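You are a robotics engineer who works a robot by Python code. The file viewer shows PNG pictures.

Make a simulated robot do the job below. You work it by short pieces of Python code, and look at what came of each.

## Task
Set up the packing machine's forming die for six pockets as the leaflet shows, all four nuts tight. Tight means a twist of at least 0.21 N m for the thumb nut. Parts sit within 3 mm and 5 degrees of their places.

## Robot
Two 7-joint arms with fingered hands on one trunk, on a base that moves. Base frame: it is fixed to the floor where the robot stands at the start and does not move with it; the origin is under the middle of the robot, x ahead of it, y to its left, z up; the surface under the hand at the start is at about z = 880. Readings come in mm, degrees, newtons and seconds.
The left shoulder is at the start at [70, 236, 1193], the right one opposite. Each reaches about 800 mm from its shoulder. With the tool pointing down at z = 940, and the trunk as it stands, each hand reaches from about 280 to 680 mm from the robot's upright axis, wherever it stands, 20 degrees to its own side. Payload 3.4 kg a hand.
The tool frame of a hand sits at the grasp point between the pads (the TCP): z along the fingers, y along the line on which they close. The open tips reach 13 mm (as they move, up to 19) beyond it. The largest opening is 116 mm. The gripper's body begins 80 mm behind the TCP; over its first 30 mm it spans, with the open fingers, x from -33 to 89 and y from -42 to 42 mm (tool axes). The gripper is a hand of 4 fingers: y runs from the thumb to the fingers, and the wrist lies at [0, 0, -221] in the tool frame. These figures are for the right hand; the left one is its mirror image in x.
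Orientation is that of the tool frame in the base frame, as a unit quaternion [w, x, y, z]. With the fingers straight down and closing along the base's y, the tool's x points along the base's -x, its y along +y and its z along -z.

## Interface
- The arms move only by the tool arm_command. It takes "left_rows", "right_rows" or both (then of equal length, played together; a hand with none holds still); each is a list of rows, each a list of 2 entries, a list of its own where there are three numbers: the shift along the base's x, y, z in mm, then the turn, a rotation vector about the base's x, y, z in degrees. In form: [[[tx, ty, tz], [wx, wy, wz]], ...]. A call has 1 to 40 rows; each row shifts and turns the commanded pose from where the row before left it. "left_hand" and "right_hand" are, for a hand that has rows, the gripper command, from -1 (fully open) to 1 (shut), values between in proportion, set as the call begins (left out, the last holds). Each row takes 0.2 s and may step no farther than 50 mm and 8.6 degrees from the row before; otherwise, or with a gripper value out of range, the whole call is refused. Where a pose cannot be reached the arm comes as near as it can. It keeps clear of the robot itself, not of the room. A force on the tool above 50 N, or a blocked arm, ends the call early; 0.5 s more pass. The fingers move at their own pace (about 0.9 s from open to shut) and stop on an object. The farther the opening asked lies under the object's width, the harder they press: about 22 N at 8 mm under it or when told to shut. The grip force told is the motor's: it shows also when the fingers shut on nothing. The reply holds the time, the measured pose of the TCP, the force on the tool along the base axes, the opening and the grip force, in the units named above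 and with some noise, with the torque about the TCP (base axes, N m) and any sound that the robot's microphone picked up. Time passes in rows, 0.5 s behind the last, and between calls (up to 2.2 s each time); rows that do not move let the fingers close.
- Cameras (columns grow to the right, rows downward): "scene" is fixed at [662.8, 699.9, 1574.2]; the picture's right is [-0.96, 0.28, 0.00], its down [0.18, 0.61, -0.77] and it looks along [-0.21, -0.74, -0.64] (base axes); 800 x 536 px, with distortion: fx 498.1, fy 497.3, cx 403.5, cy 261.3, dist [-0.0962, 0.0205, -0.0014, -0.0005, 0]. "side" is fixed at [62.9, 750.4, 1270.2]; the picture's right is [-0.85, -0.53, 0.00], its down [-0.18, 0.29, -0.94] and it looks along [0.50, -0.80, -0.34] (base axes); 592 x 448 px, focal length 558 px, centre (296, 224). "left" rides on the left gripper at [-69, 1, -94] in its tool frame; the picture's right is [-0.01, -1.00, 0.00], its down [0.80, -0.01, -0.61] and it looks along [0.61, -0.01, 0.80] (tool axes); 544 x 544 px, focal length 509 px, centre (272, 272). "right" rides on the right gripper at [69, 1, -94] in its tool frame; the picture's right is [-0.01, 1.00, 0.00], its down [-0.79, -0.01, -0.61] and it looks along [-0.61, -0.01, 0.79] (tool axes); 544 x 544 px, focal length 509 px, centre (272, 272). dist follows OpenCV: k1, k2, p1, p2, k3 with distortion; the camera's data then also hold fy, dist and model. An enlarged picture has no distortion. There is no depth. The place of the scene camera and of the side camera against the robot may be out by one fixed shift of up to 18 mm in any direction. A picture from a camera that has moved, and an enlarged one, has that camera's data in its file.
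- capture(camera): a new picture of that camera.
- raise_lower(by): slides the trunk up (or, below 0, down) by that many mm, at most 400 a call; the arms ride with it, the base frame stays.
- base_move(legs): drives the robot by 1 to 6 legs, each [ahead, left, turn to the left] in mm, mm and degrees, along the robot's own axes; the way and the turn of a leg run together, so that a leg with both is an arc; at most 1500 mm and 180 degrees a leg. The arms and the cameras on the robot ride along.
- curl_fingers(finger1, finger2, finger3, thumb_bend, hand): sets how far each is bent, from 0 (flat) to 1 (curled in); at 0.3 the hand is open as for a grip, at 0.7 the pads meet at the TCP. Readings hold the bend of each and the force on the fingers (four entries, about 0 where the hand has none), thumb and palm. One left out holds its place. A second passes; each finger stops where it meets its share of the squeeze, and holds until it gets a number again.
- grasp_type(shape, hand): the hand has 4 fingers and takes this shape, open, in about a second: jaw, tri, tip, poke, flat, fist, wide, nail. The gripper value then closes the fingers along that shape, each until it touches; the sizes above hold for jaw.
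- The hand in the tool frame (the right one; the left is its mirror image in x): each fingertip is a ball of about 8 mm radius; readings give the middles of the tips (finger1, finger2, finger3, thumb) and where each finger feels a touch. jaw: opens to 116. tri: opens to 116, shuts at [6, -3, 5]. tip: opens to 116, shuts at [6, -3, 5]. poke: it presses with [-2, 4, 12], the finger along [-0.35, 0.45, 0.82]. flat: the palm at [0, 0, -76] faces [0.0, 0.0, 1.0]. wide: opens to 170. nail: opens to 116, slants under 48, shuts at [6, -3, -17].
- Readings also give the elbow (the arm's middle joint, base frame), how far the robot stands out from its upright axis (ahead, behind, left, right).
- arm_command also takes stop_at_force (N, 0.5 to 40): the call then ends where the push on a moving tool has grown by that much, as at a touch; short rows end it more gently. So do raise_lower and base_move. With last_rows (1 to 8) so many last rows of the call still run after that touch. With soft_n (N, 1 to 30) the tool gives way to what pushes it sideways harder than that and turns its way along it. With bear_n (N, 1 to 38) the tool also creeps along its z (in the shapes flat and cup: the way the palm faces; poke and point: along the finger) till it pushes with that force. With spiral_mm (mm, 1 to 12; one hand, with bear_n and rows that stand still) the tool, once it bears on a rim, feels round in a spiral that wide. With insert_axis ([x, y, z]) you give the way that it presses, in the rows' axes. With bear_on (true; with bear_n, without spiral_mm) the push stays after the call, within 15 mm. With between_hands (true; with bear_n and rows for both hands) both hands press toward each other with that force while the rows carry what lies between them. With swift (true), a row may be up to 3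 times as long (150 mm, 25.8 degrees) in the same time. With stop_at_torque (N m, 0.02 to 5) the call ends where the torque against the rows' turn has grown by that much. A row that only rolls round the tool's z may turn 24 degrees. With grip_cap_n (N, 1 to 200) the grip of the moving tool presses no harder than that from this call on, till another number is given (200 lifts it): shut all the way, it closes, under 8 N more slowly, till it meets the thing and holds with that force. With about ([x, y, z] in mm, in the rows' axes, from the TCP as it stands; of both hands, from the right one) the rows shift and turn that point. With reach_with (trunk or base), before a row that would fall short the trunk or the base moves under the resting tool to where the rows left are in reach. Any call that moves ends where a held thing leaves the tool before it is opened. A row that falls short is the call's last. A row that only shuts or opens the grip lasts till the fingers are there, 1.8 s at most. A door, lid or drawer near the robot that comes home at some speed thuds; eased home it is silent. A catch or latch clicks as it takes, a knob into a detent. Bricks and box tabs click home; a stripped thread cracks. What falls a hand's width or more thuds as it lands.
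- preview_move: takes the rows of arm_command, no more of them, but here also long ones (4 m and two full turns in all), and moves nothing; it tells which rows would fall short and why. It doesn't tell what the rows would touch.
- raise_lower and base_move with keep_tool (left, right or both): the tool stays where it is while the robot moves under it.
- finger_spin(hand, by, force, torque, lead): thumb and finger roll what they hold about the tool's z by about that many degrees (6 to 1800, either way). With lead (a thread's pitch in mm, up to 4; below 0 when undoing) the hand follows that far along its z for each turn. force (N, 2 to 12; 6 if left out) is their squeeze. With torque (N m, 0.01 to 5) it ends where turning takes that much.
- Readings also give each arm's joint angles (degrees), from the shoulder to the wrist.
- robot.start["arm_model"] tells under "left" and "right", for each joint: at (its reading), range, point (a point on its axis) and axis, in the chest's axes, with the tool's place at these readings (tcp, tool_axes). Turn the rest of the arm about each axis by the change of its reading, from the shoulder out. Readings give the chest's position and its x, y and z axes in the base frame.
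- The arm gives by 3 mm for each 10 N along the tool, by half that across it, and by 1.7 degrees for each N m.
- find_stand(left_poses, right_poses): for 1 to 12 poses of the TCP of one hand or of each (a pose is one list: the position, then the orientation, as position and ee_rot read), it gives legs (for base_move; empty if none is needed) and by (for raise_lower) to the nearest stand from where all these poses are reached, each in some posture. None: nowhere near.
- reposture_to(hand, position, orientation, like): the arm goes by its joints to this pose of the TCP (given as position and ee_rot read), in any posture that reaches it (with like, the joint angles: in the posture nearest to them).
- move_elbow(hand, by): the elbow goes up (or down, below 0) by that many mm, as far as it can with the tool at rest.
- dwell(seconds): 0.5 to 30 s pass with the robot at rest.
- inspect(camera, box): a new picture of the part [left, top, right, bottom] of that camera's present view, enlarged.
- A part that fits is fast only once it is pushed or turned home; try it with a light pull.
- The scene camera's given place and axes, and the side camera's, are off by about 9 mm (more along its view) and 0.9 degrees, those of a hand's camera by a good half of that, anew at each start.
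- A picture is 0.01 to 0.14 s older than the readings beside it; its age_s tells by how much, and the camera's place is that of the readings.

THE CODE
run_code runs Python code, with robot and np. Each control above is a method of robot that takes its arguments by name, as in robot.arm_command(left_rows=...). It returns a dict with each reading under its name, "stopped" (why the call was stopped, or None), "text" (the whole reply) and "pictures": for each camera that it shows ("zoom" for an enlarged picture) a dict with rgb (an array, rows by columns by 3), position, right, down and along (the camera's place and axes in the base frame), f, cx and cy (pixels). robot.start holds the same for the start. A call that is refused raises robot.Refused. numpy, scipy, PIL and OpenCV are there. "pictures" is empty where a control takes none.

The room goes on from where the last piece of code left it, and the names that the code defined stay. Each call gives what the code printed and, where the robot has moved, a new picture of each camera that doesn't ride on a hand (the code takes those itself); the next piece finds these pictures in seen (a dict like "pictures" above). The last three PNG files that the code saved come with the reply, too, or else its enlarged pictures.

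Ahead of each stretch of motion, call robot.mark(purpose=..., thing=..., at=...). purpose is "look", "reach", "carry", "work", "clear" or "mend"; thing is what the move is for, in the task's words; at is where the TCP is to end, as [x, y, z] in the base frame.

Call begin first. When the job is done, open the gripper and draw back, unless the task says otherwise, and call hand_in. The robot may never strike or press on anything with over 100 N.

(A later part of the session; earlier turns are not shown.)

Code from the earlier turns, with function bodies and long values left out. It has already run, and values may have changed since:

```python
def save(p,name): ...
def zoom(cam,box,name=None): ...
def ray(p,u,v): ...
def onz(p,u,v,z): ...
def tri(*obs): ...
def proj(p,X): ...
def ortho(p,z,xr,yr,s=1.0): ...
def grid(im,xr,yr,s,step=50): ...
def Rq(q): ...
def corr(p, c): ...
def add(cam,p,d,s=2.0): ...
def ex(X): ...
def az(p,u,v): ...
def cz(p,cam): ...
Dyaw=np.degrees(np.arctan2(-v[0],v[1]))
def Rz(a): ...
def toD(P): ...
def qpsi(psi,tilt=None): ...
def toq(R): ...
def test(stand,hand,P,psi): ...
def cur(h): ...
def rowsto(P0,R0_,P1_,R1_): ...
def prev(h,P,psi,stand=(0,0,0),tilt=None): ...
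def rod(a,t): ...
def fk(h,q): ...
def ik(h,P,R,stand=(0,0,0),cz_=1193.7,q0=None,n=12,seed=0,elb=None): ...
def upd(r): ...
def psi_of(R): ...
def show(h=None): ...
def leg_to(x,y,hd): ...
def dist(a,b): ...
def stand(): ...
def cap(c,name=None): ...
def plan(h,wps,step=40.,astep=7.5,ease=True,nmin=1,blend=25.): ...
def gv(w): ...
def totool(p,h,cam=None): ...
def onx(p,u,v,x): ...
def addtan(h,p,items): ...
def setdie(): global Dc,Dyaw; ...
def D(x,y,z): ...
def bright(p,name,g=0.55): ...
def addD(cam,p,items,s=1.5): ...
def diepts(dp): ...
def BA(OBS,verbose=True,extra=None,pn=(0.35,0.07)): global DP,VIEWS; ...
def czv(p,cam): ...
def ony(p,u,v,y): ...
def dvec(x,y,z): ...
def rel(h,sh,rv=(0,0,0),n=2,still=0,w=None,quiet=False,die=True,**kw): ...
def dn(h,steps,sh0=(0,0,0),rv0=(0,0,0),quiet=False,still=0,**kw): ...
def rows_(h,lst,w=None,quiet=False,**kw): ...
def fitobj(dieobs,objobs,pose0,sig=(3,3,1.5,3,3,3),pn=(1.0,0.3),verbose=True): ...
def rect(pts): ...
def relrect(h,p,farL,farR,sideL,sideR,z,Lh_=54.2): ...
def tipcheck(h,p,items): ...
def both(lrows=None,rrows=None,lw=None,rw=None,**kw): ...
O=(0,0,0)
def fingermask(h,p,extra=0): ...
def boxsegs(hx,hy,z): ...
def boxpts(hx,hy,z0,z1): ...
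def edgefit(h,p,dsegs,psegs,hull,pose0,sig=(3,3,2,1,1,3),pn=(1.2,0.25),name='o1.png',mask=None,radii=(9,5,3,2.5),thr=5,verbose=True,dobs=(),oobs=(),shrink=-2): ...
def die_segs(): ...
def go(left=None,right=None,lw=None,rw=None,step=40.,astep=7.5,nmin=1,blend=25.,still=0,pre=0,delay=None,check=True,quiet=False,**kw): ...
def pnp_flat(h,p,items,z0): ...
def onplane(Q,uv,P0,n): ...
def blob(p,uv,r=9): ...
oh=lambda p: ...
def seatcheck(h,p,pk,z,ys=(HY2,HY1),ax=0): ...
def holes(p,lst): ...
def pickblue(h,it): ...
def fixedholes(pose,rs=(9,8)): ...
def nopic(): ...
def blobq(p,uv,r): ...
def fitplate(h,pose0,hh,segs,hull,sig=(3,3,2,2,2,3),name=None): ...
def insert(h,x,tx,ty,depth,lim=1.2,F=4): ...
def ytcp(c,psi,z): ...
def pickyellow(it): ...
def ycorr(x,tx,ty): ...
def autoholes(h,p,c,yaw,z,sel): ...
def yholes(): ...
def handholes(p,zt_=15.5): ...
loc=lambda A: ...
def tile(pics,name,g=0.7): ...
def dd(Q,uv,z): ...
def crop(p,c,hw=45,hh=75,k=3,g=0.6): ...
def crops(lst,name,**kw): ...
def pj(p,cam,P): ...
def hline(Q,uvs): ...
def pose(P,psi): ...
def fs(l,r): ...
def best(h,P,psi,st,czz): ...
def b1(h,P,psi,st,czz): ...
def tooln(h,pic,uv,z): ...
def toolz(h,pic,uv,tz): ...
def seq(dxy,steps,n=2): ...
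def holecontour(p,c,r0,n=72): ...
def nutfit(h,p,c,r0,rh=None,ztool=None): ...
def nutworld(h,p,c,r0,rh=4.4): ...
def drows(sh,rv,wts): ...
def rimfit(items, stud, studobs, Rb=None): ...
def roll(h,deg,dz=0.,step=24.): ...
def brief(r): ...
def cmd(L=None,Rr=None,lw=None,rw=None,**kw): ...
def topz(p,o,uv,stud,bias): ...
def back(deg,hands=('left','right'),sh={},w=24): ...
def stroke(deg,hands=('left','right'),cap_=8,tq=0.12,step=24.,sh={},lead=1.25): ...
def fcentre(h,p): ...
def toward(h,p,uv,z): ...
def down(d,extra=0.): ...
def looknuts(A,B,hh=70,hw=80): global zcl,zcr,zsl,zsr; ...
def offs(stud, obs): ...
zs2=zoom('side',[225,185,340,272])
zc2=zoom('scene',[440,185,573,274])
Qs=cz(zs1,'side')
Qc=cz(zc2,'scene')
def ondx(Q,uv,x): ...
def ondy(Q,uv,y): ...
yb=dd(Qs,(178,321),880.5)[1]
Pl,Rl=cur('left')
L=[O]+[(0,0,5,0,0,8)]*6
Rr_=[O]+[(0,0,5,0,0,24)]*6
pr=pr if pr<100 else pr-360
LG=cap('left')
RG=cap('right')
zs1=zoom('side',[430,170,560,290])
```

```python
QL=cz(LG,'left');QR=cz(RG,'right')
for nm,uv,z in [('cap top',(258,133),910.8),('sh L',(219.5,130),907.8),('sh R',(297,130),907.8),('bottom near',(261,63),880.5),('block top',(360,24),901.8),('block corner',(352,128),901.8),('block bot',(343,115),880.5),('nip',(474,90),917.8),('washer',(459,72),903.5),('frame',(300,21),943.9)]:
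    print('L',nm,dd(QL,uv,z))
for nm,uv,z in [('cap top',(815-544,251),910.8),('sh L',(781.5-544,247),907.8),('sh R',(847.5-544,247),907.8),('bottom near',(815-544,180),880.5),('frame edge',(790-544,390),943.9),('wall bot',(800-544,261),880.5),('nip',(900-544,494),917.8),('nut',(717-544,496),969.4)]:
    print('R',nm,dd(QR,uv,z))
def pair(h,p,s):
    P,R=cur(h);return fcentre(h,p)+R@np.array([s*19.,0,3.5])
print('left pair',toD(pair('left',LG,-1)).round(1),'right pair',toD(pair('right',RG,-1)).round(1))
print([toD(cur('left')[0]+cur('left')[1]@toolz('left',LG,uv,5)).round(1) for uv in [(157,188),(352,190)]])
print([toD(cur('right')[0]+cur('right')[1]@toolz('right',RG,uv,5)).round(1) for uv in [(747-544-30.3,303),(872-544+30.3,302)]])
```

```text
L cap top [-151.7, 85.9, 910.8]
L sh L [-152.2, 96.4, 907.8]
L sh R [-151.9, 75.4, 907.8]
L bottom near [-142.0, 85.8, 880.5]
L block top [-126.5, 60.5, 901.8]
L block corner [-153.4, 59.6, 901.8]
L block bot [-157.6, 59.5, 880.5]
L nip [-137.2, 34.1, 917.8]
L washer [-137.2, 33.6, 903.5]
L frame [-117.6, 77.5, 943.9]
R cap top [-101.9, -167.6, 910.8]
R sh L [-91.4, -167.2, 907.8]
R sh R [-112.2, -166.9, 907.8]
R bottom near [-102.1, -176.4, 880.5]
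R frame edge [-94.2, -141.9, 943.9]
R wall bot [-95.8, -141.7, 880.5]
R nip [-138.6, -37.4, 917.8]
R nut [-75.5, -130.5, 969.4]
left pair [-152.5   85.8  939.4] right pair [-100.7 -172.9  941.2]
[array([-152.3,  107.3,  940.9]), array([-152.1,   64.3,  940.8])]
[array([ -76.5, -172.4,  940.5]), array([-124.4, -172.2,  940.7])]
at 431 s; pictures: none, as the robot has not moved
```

```python
pl=toD(pair('left',LG,-1));Pl=toD(cur('left')[0])
th_=np.radians(-21);tgt=np.array([-151.9,85.9])-19*np.array([np.cos(th_),np.sin(th_)])
now=np.array([-152.4,85.8])-19*np.array([1,0]);d=tgt-now;print(d)
L=[tuple(dvec(d[0]/4,d[1]/4,-4))+(0,0,-21/4)]*4+[(0,0,-4)]*3+[(0,0,-3.5),(0,0,-2.5),(0,0,-1.8)]
Rr_=[tuple(dvec(-1.3/4,4.9/4,-4))+tuple(dvec(-0.08,0.08,0))]*4+[(0,0,-4.3)]*3+[(0,0,-3.5),(0,0,-2.8),(0,0,-1.8)]
r=cmd(L,Rr_,stop_at_force=3)
LG=cap('left');RG=cap('right');tile([LG,RG],'a.png',0.7)
zs1=zoom('side',[450,212,549,287]);zc2=zoom('scene',[440,185,573,274]);tile([zs1,zc2],'b.png',0.7)
```

```text
[1.8 6.9]
left [-169.5, 92.4, 908.6] psi -17.4 F [-0.7, -0.2, -0.6] T [0.04, 0.02, -0.05] w 25.9 g 0.0 ff [0.1, 0.0, 0.1, 0.0, 0.0, 0.0] tipy [21.1, 21.3, -21.3, -20.6] q [79, 37, -113, 132, -117, 75, -17]
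right [-100.5, -181.1, 907.3] psi 93.3 F [0.9, -0.5, -0.6] T [0.02, 0.01, -0.01] w 32.8 g 0.1 ff [0.0, 0.1, 0.0, 0.0, 0.0, 0.0] tipy [23.9, 24.1, -23.9, -25.1] q [49, 62, -80, 133, 58, -83, -102]
t 432.9 None ["left joints allow a turn about the tool's z of: [170.0, -230.0]", "right joints allow a turn about the tool's z of: [310.0, -70.0]"]
at 433 s; pictures: scene, side, a.png, b.png
```

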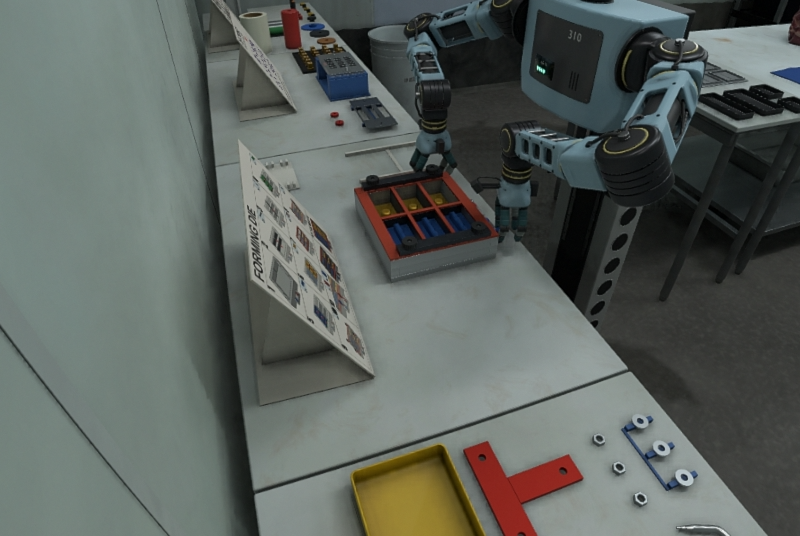

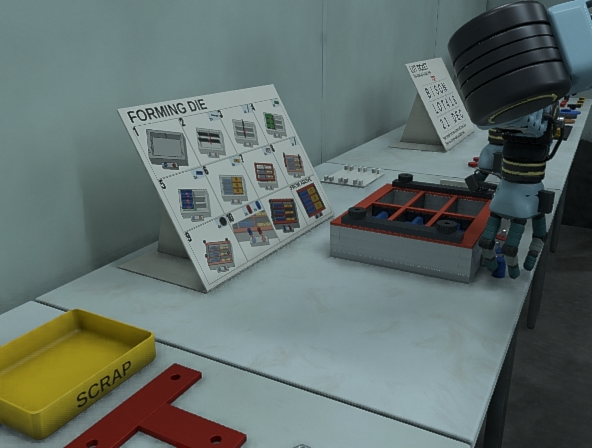

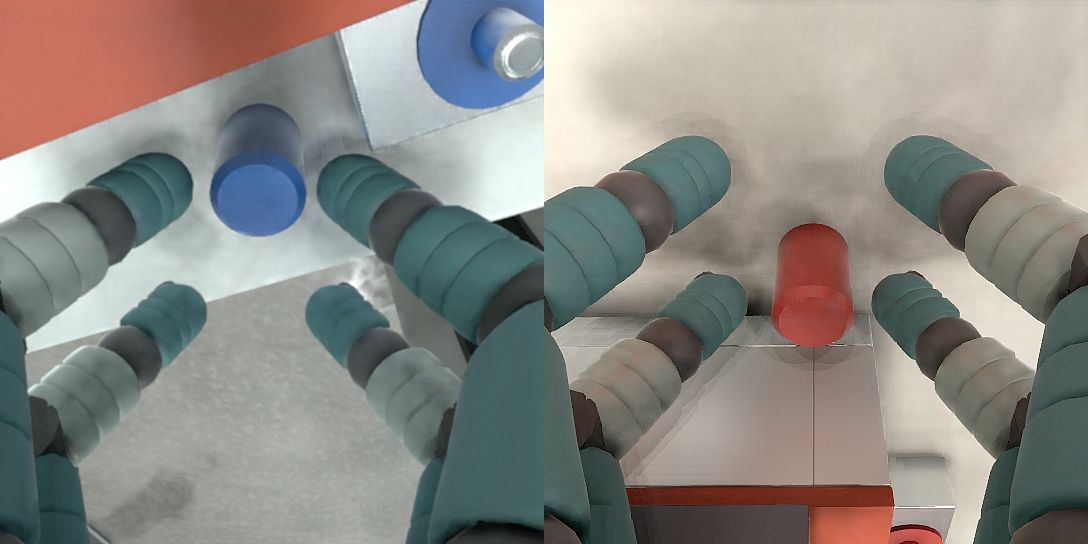

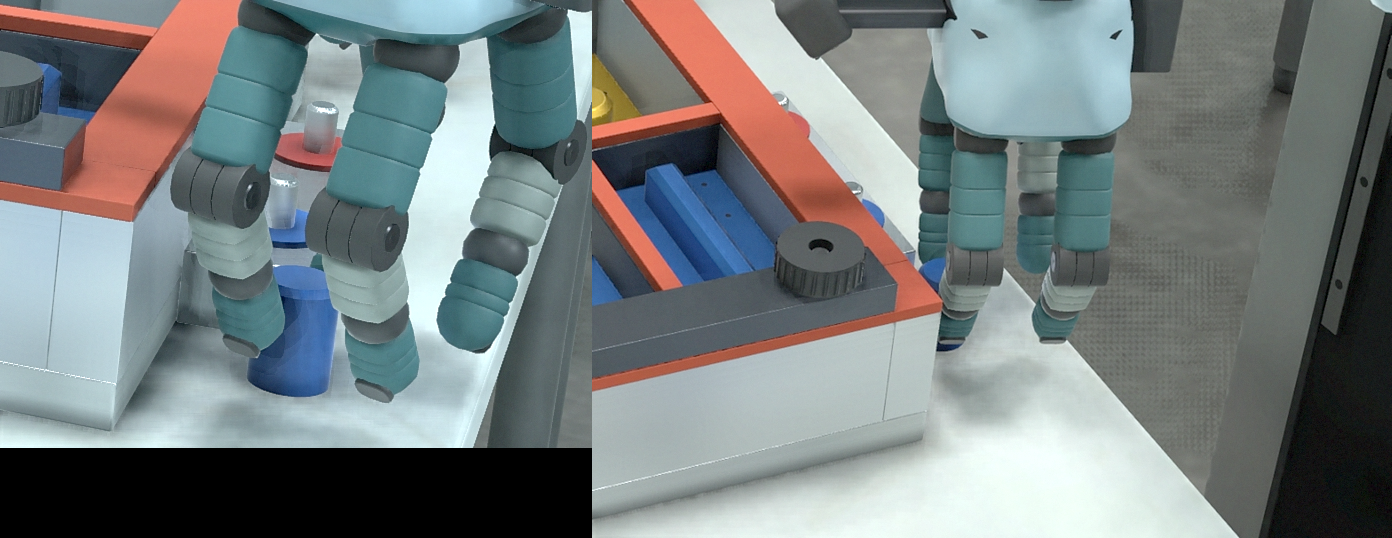

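```python
QL=cz(LG,'left');QR=cz(RG,'right')
el=onz(QL,257.5,199.5,910.8)-pair('left',LG,-1);er=onz(QR,268.5,319,910.8)-pair('right',RG,-1)
print(el.round(2),(cur('left')[1].T@el).round(2),er.round(2),(cur('right')[1].T@er).round(2))
```

```text
[ 0.3 -1.1  6.8] [-0.6 -0.9 -6.8] [-0.4 -1.5  7.8] [ 1.5  0.5 -7.8]
at 433 s; pictures: none, as the robot has not moved
```

```python
r=cmd([(0.1,-0.6,0),O,O,O],[(-0.2,-0.9,0),O,O,O],lw=0,rw=0,grip_cap_n=14)
zl1=zoom('left',[140,70,370,300]);zr1=zoom('right',[150,180,380,410]);tile([zl1,zr1],'a.png',0.6)
robot.mark(purpose='carry',thing='blue cap and red cap',at=D(-158.5,33.5,950).tolist())
r=cmd([O,(0,0,4),(0,0,10),(0,0,14),(0,0,12),(0,0,6)],[O,(0,0,4),(0,0,10),(0,0,14),(0,0,12),(0,0,6)])
zl1=zoom('left',[140,70,370,300]);zr1=zoom('right',[150,180,380,410]);tile([zl1,zr1],'b.png',0.6)
zs1=zoom('side',[450,195,549,270]);zc2=zoom('scene',[440,175,573,264]);tile([zs1,zc2],'c.png',0.7)
```

```text
left [-170.7, 92.5, 908.9] psi -17.4 F [0.0, 0.1, 0.1] T [-0.02, 0.03, 0.01] w 9.7 g 14.4 ff [13.3, 0.0, 0.0, 0.0, 13.1, 0.0] tipy [16.3, 6.0, -5.1, -14.8] q [79, 37, -113, 132, -117, 75, -17]
right [-101.8, -182.8, 907.2] psi 93.3 F [-0.4, -0.2, 0.1] T [-0.03, -0.03, 0.0] w 4.9 g 13.8 ff [0.0, 12.3, 12.3, 0.0, 0.0, 0.1] tipy [5.4, 13.9, -16.1, -4.8] q [49, 62, -80, 133, 58, -84, -102]
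t 435.1 None ["left joints allow a turn about the tool's z of: [170.0, -230.0]", "right joints allow a turn about the tool's z of: [310.0, -70.0]"]
left [-171.0, 94.2, 953.9] psi -17.4 F [-0.5, -0.8, -0.6] T [-0.03, 0.01, 0.0] w 9.7 g 13.7 ff [13.2, 0.0, 0.1, 0.0, 13.2, 0.0] tipy [16.3, 6.0, -5.1, -14.8] q [84, 38, -108, 137, -110, 79, -17]
right [-100.0, -181.8, 953.5] psi 93.3 F [-0.4, -0.8, 0.2] T [0.02, 0.02, -0.04] w 4.9 g 14.0 ff [0.0, 12.4, 12.4, 0.1, 0.1, 0.0] tipy [5.4, 13.9, -16.1, -4.8] q [53, 64, -76, 138, 65, -89, -101]
t 436.8 None ["left joints allow a turn about the tool's z of: [160.0, -210.0]", "right joints allow a turn about the tool's z of: [290.0, -70.0]"]
at 437 s; pictures: scene, side, a.png, b.png, c.png
```

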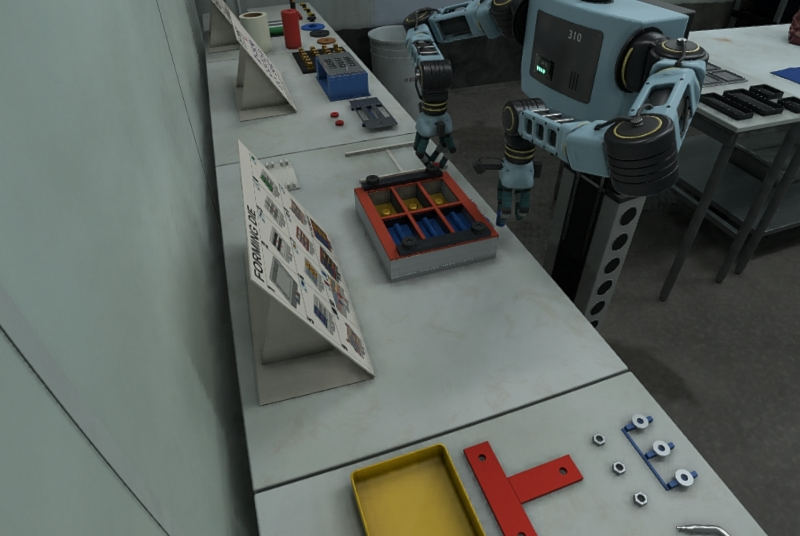

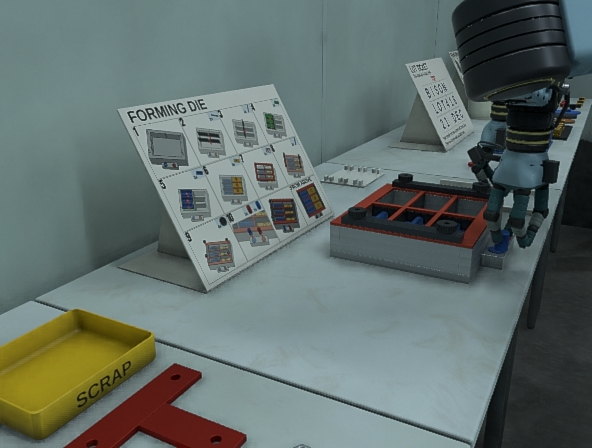

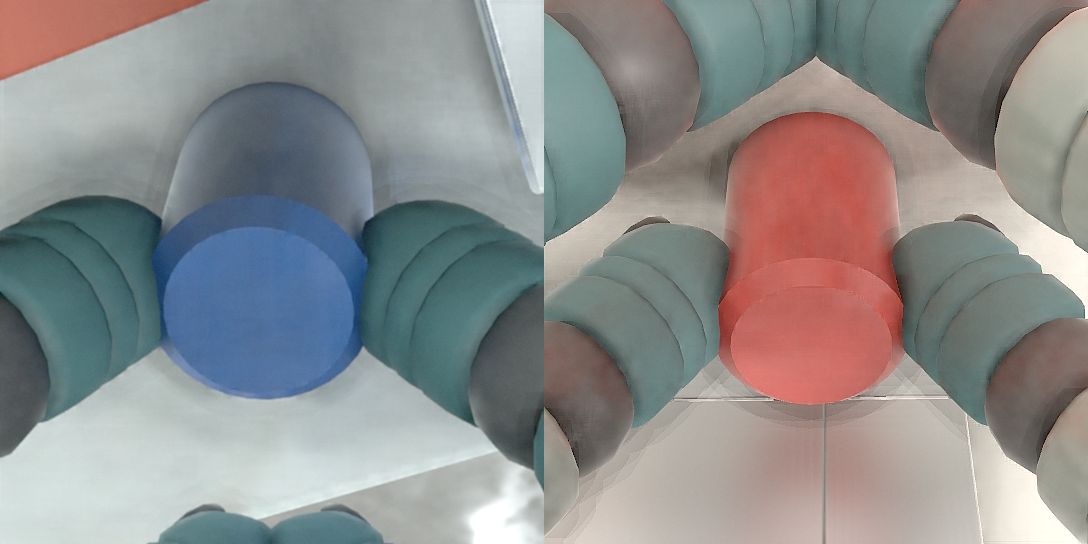

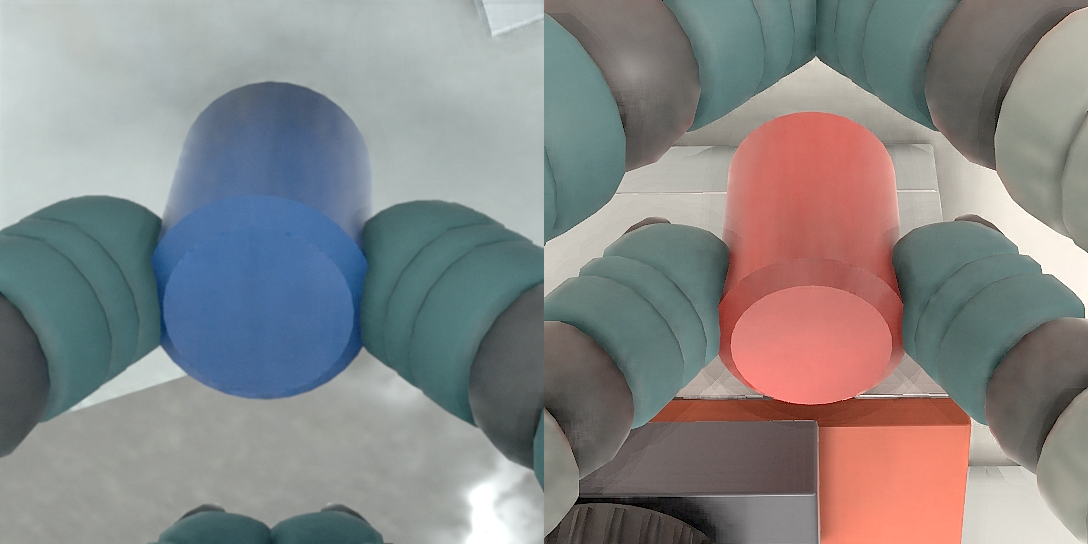

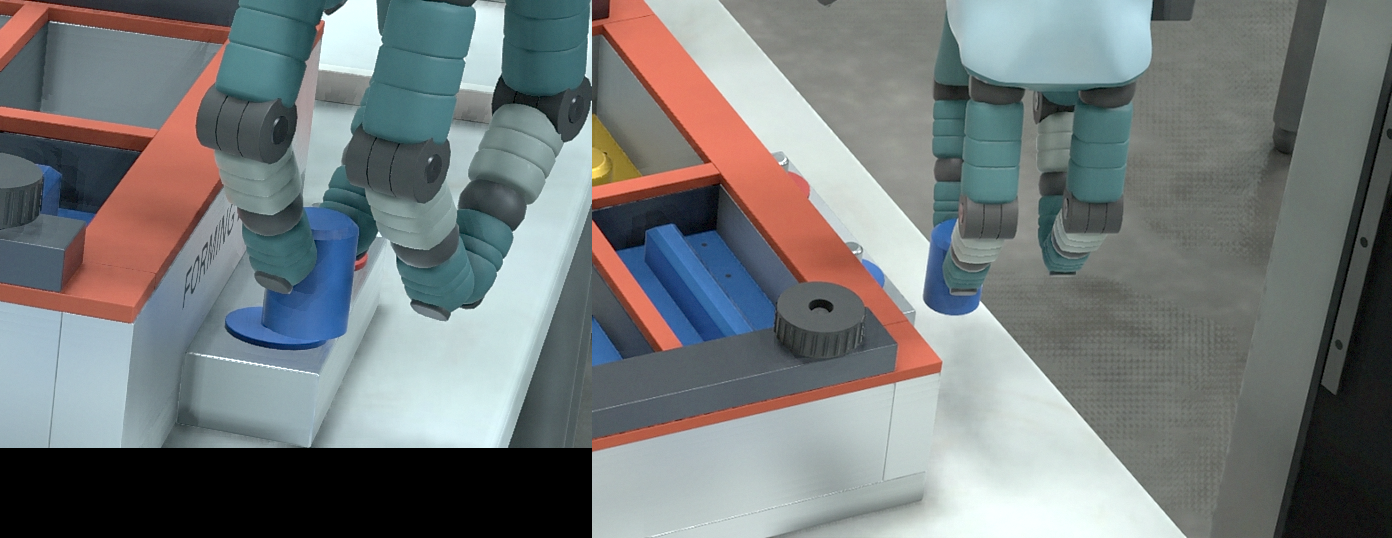

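```python
r=go(left=[(D(-163,55,955),qpsi(-2)),(D(-158.6,33.8,951.5),qpsi(3.5))],
     right=[(D(-160.5,-183,956),qpsi(58)),(D(-172,-135,956),qpsi(3.5))],step=25,astep=8)
print(toD(cur('left')[0]))
LG=cap('left');zl1=zoom('left',[140,20,370,250]);tile([LG,zl1],'a.png',0.7)
zs1=zoom('side',[450,195,549,270]);zc2=zoom('scene',[430,165,563,254]);tile([zs1],'b.png',0.7);tile([zc2],'c.png',0.7)
```

```text
PREVIEW right hand would fall short: row 4, 5, 6 (row 4: joint 4 at its end (1 is at the shoulder); short by 8.0 mm and 4.0 degrees; the last pose is in reach with the trunk moved by 50.0 mm; with reach_with the robot looks for a place from which the rows are in reach)
left fingertips at the last pose, as now bent (base frame): [[243.0, -134.0, 947.0], [205.0, -146.0, 948.0], [206.0, -157.0, 948.0], [244.0, -164.0, 948.0]]
right fingertips at the last pose, as now bent (base frame): [[200.0, -315.0, 952.0], [237.0, -305.0, 951.0], [239.0, -335.0, 952.0], [201.0, -326.0, 953.0]]
Traceback (most recent call last):
  File "code213", line 1, in <module>
    r=go(left=[(D(-163,55,955),qpsi(-2)),(D(-158.6,33.8,951.5),qpsi(3.5))],
  File "code68", line 14, in go
    if 'fall short' in pr['text']: print('PREVIEW',pr['text']);raise RuntimeError('short')
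                                                               ^^^^^^^^^^^^^^^^^^^^^^^^^^^
RuntimeError: short
at 437 s; pictures: scene, side
```

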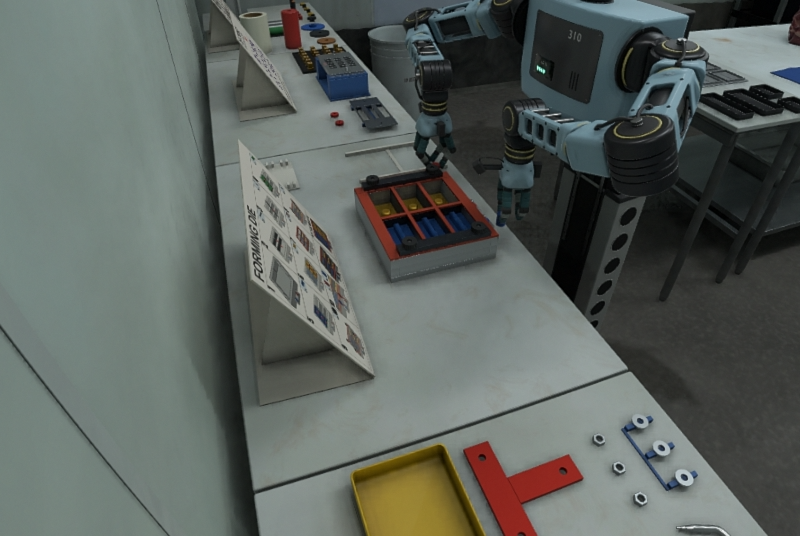

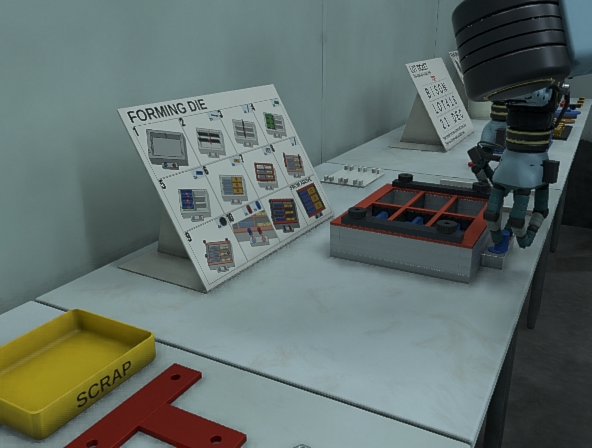

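```python
r=upd(robot.base_move(legs=[[-60,8,0]],keep_tool='left'));brief(r)
Pr=toD(cur('right')[0])
r=go(left=[(D(-163,55,955),qpsi(-2)),(D(-158.6,33.8,951.5),qpsi(3.5))],
     right=[(D(-172,-135,956),qpsi(3.5))],step=25,astep=8)
print(toD(cur('left')[0]))
LG=cap('left');zl1=zoom('left',[140,20,370,250]);tile([LG,zl1],'a.png',0.7)
zs1=zoom('side',[450,195,549,270]);zc2=zoom('scene',[430,165,563,254]);tile([zs1],'b.png',0.7);tile([zc2],'c.png',0.7)
```

```text
left [-168.7, 94.1, 953.9] psi -17.4 F [1.0, -0.4, -0.4] T [-0.01, 0.0, 0.0] w 9.7 g 13.9 ff [13.6, 0.0, 0.1, 0.0, 13.5, 0.0] tipy [16.3, 6.0, -5.1, -14.8] q [85, 36, -106, 125, -105, 77, -27]
right [-159.9, -180.6, 952.9] psi 93.3 F [-0.4, -0.3, -0.7] T [-0.03, 0.0, 0.01] w 4.9 g 13.3 ff [0.0, 12.4, 12.4, 0.0, 0.0, 0.1] tipy [5.4, 13.9, -16.1, -4.8] q [53, 64, -76, 137, 65, -89, -101]
t 438.8 None []
left [ 222.7 -149.1  951. ] psi 3.67 tiltxy [-0.0, 0.11] F [0.0, -0.1, 0.1] T [0.04, -0.01, 0.01] w 9.6 g 14.5 q [82.0, 24.0, -102.0, 116.0, -104.0, 80.0, -2.0]
t 441.9 stopped None base [-105.6, -229.0, 10.1] chest [-98.9, -230.4, 1280.3]
right [ 220.5 -320.9  958. ] psi 3.44 tiltxy [-0.23, -0.01] F [-0.1, 0.0, 0.8] T [-0.02, 0.0, 0.0] w 4.9 g 14.1 q [44.0, 52.0, -68.0, 137.0, 60.0, -98.0, -6.0]
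t 441.9 stopped None base [-105.6, -229.0, 10.1] chest [-98.9, -230.4, 1280.3]
[-159.7   35.1  951. ]
at 442 s; pictures: scene, side, a.png, b.png, c.png
```

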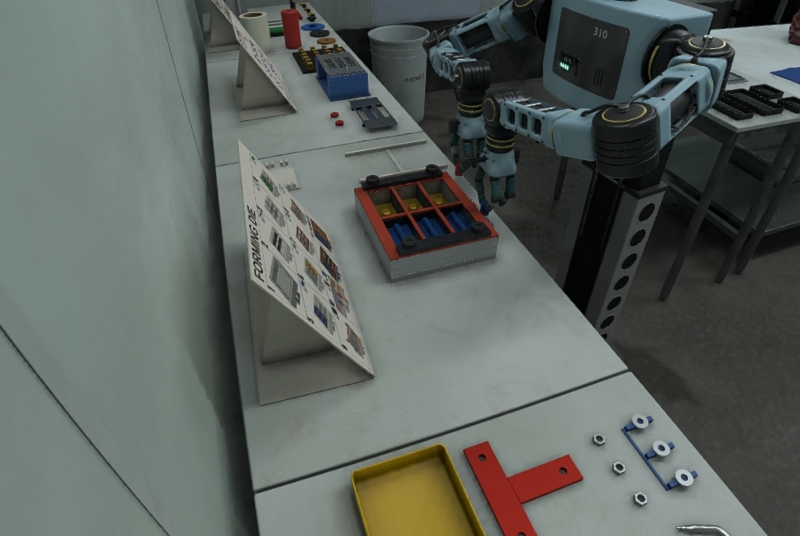

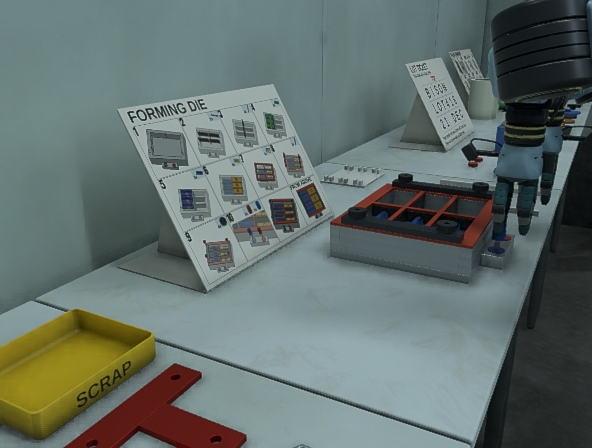

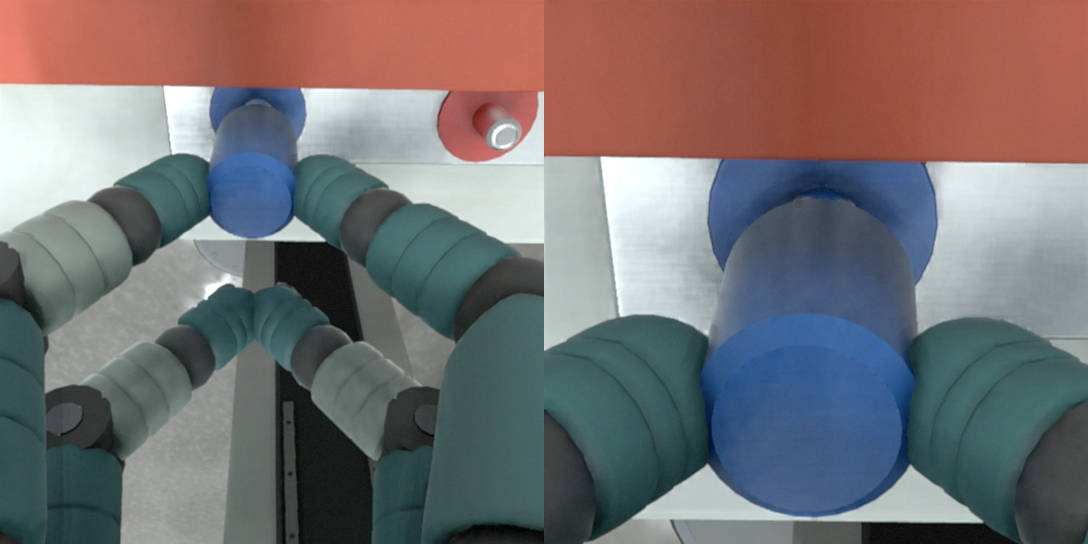

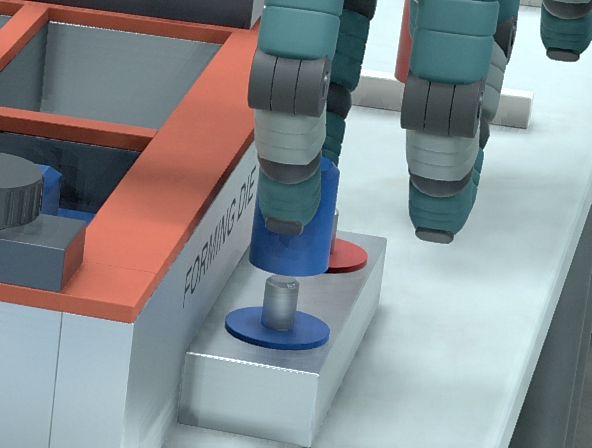

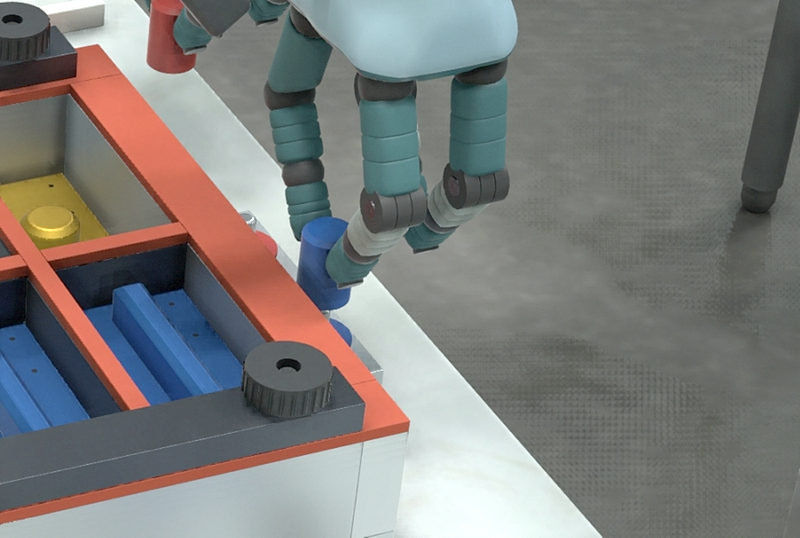

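```python
Q=cz(zl1,'left');zt_=951+2.1
print('cap top',dd(Q,(262,429),zt_),'cap bottom edges',dd(Q,(722-544,285),zt_-30.3),dd(Q,(914-544,285),zt_-30.3),'bottom near',dd(Q,(818-544,198),zt_-30.3))
print('washer',dd(Q,(709-544,215),903.5),dd(Q,(937-544,215),903.5),'nipple base near',dd(Q,(820-544,187),903.5))
Q=cz(LG,'left');print('red washer',dd(Q,(488,112),903.5),dd(Q,(478,161),903.5),'red nip',dd(Q,(504,134),917.8))
Qs=cz(zs1,'side');print('side cap bottom',ondy(Qs,(289,260),34.5),'nip',ondy(Qs,(282,279),34.5),ondy(Qs,(278,322),34.5))
Qc=cz(zc2,'scene');print('scene cap',tri((Qs,289,260),(Qc,324,296)),toD(tri((Qs,289,260),(Qc,324,296))[0]))
```

```text
cap top [-139.0, 33.4, 953.1] cap bottom edges [-138.6, 43.5, 922.8] [-138.3, 22.7, 922.8] bottom near [-129.0, 33.1, 922.8]
washer [-138.0, 46.8, 903.5] [-137.6, 19.3, 903.5] nipple base near [-134.4, 33.4, 903.5]
red washer [-137.3, -32.7, 903.5] [-152.4, -33.7, 903.5] red nip [-138.0, -32.3, 917.8]
side cap bottom [-140.7   34.5  924.1] nip [-139.5   34.5  918.2] [-139.8   34.5  905.3]
scene cap (array([ 241.9, -148.5,  923.7]), [0.5, 0.5]) [-140.4   34.5  923.7]
at 442 s; pictures: none, as the robot has not moved
```

```python
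v=dvec(0.7,0,0)
r=cmd([(v[0],v[1],-2),(0,0,-2),(0,0,-1.5),(0,0,-1.5),(0,0,-2),(0,0,-2),(0,0,-2),(0,0,-2),(0,0,-1.5),(0,0,-1.5),(0,0,-1.2),(0,0,-1),(0,0,-1)],None,stop_at_force=5)
zl1=zoom('left',[140,20,370,250]);zs1=zoom('side',[450,195,549,270]);tile([zl1,zs1],'a.png',0.7)
```

```text
left [-159.0, 33.9, 932.5] psi 3.7 F [0.6, 0.5, 2.6] T [-0.01, -0.06, -0.01] w 9.7 g 14.0 ff [14.4, 0.1, 0.0, 0.0, 14.4, 0.0] tipy [15.5, 6.0, -5.1, -14.8] q [80, 23, -104, 114, -107, 78, -2]
right [-172.9, -136.1, 958.3] psi 3.4 F [-0.1, 0.4, 0.2] T [0.03, 0.01, 0.01] w 4.9 g 14.1 ff [0.1, 12.5, 12.3, 0.0, 0.0, 0.1] tipy [5.4, 13.9, -16.1, -4.8] q [44, 52, -68, 137, 60, -98, -6]
t 444.9 None ["left joints allow a turn about the tool's z of: [170.0, -200.0]"]
at 445 s; pictures: scene, side, a.png
```

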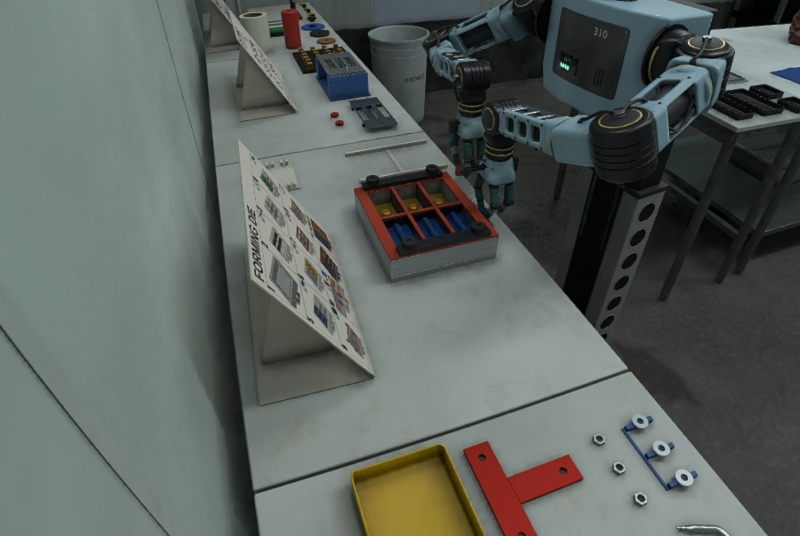

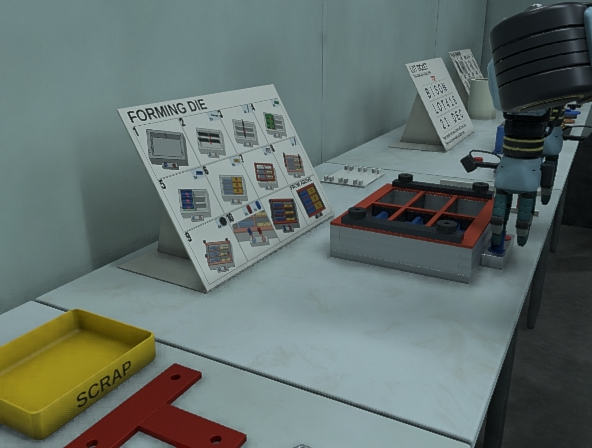

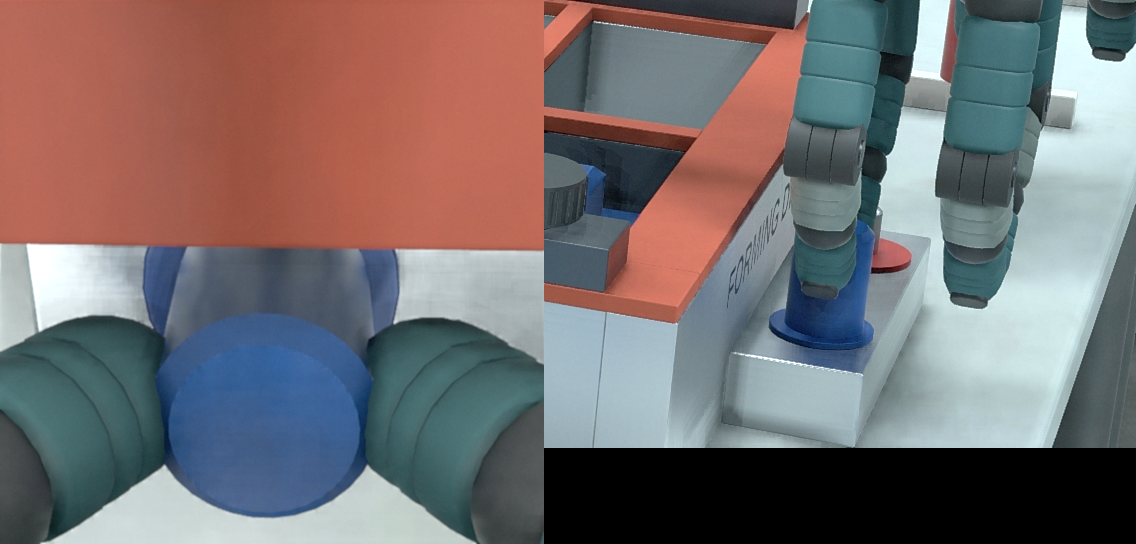

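```python
robot.mark(purpose='work',thing='blue cap',at=D(-159,33.9,931).tolist())
r=cmd([(0,0,-0.7)]*5+[O],None,stop_at_force=8)
zl1=zoom('left',[140,20,370,250]);zs1=zoom('side',[450,195,549,270]);tile([zl1,zs1],'a.png',0.7)
crops([(zs1,(280,290))],'b.png',hw=90,hh=80,k=4,g=0.6)
```

```text
left [-158.5, 33.9, 932.3] psi 3.7 F [0.8, 1.3, 3.3] T [0.01, -0.07, 0.03] w 9.9 g 14.6 ff [15.6, 0.1, 0.0, 0.1, 14.5, 0.0] tipy [15.5, 6.0, -5.1, -14.8] q [80, 23, -104, 115, -107, 78, -2]
right [-172.8, -135.8, 958.3] psi 3.4 F [-0.4, -0.6, 0.1] T [0.01, 0.04, 0.0] w 4.9 g 14.3 ff [0.0, 12.5, 12.4, 0.1, 0.0, 0.0] tipy [5.4, 13.9, -16.1, -4.8] q [44, 52, -68, 137, 60, -98, -6]
t 446.7 stopped in row 6 (left hand): the force on the tool changed by as much as was asked; the commanded pose now lies on the row's line, as far along as the tool got ["left joints allow a turn about the tool's z of: [170.0, -200.0]", 'heard: snap', "stopped in row 6 (left hand): the force on the tool changed by as much as was asked; the commanded pose now lies on the row's line, as far along as the tool got"]
[(190, 210)]
at 447 s; pictures: scene, side, a.png, b.png
```

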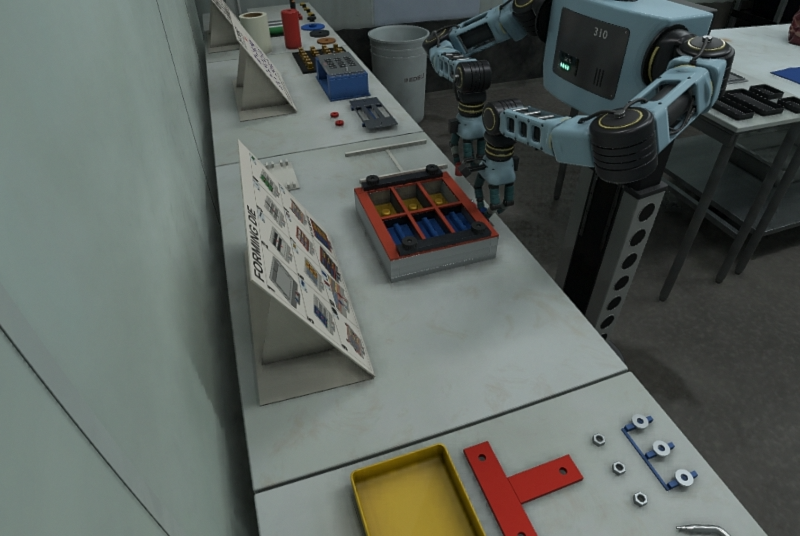

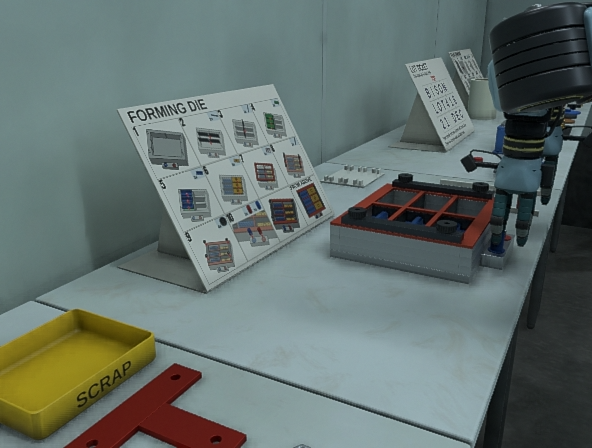

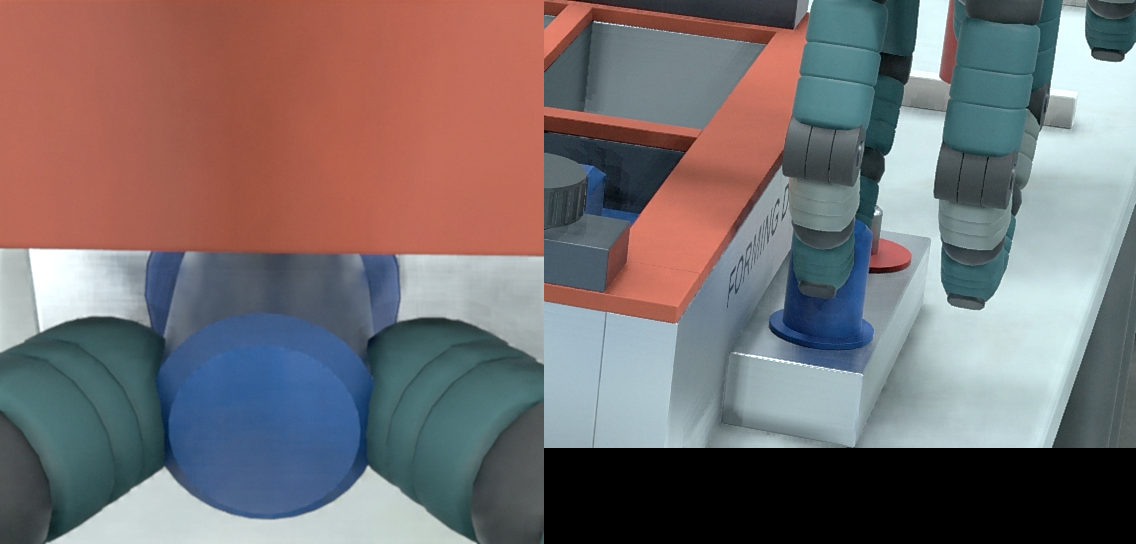

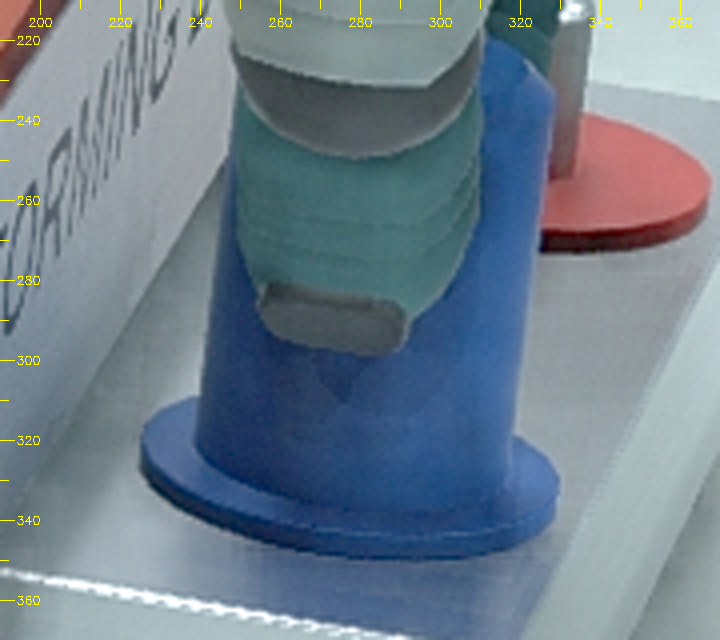

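```python
Pl,Rl=cur('left')
robot.mark(purpose='clear',thing='blue cap',at=[320,130,1060])
r=go(left=[(Pl+[-3,0,32],Rl)],lw=36,pre=2,step=20)
robot.mark(purpose='carry',thing='red cap',at=D(-158.5,-33,931).tolist())
r=go(left=[(D(-165,90,1020),qpsi(3.5)),([320,130,1060],qpsi(3.5))],right=[(D(-163,-60,955),qpsi(3.5)),(D(-158.3,-32.5,950.5),qpsi(3.5))],delay={'left':0,'right':3},step=30)
print(toD(cur('right')[0]))
RG=cap('right');zr1=zoom('right',[150,150,380,380]);tile([RG,zr1],'a.png',0.7)
zs1=zoom('side',[450,195,549,270]);zc2=zoom('scene',[415,150,548,239]);tile([zs1],'b.png',0.7);tile([zc2],'c.png',0.7)
```

```text
left [ 219.9 -150.7  963.3] psi 3.55 tiltxy [0.35, -0.1] F [-0.3, 0.3, 0.7] T [0.02, 0.01, 0.0] w 36.4 g 0.1 q [82.0, 24.0, -101.0, 118.0, -103.0, 81.0, -1.0]
t 449.1 stopped None base [-105.6, -229.0, 10.1] chest [-99.0, -230.2, 1280.2]
left [ 323.6  130.5 1059.1] psi 3.55 tiltxy [0.12, -0.23] F [-1.1, 0.2, 0.2] T [0.0, 0.0, 0.0] w 36.4 g 0.0 q [91.0, 60.0, -92.0, 101.0, -90.0, 89.0, -55.0]
t 452.6 stopped None base [-105.6, -229.0, 10.1] chest [-99.2, -229.2, 1282.9]
right [ 227.3 -216.1  947.8] psi 3.32 tiltxy [0.0, 0.0] F [0.0, -0.3, -0.4] T [0.02, 0.02, 0.0] w 5.0 g 13.9 q [48.0, 28.0, -74.0, 120.0, 55.0, -103.0, -0.0]
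t 452.6 stopped None base [-105.6, -229.0, 10.1] chest [-99.2, -229.2, 1282.9]
[-159.2  -32.1  947.8]
at 453 s; pictures: scene, side, a.png, b.png, c.png
```

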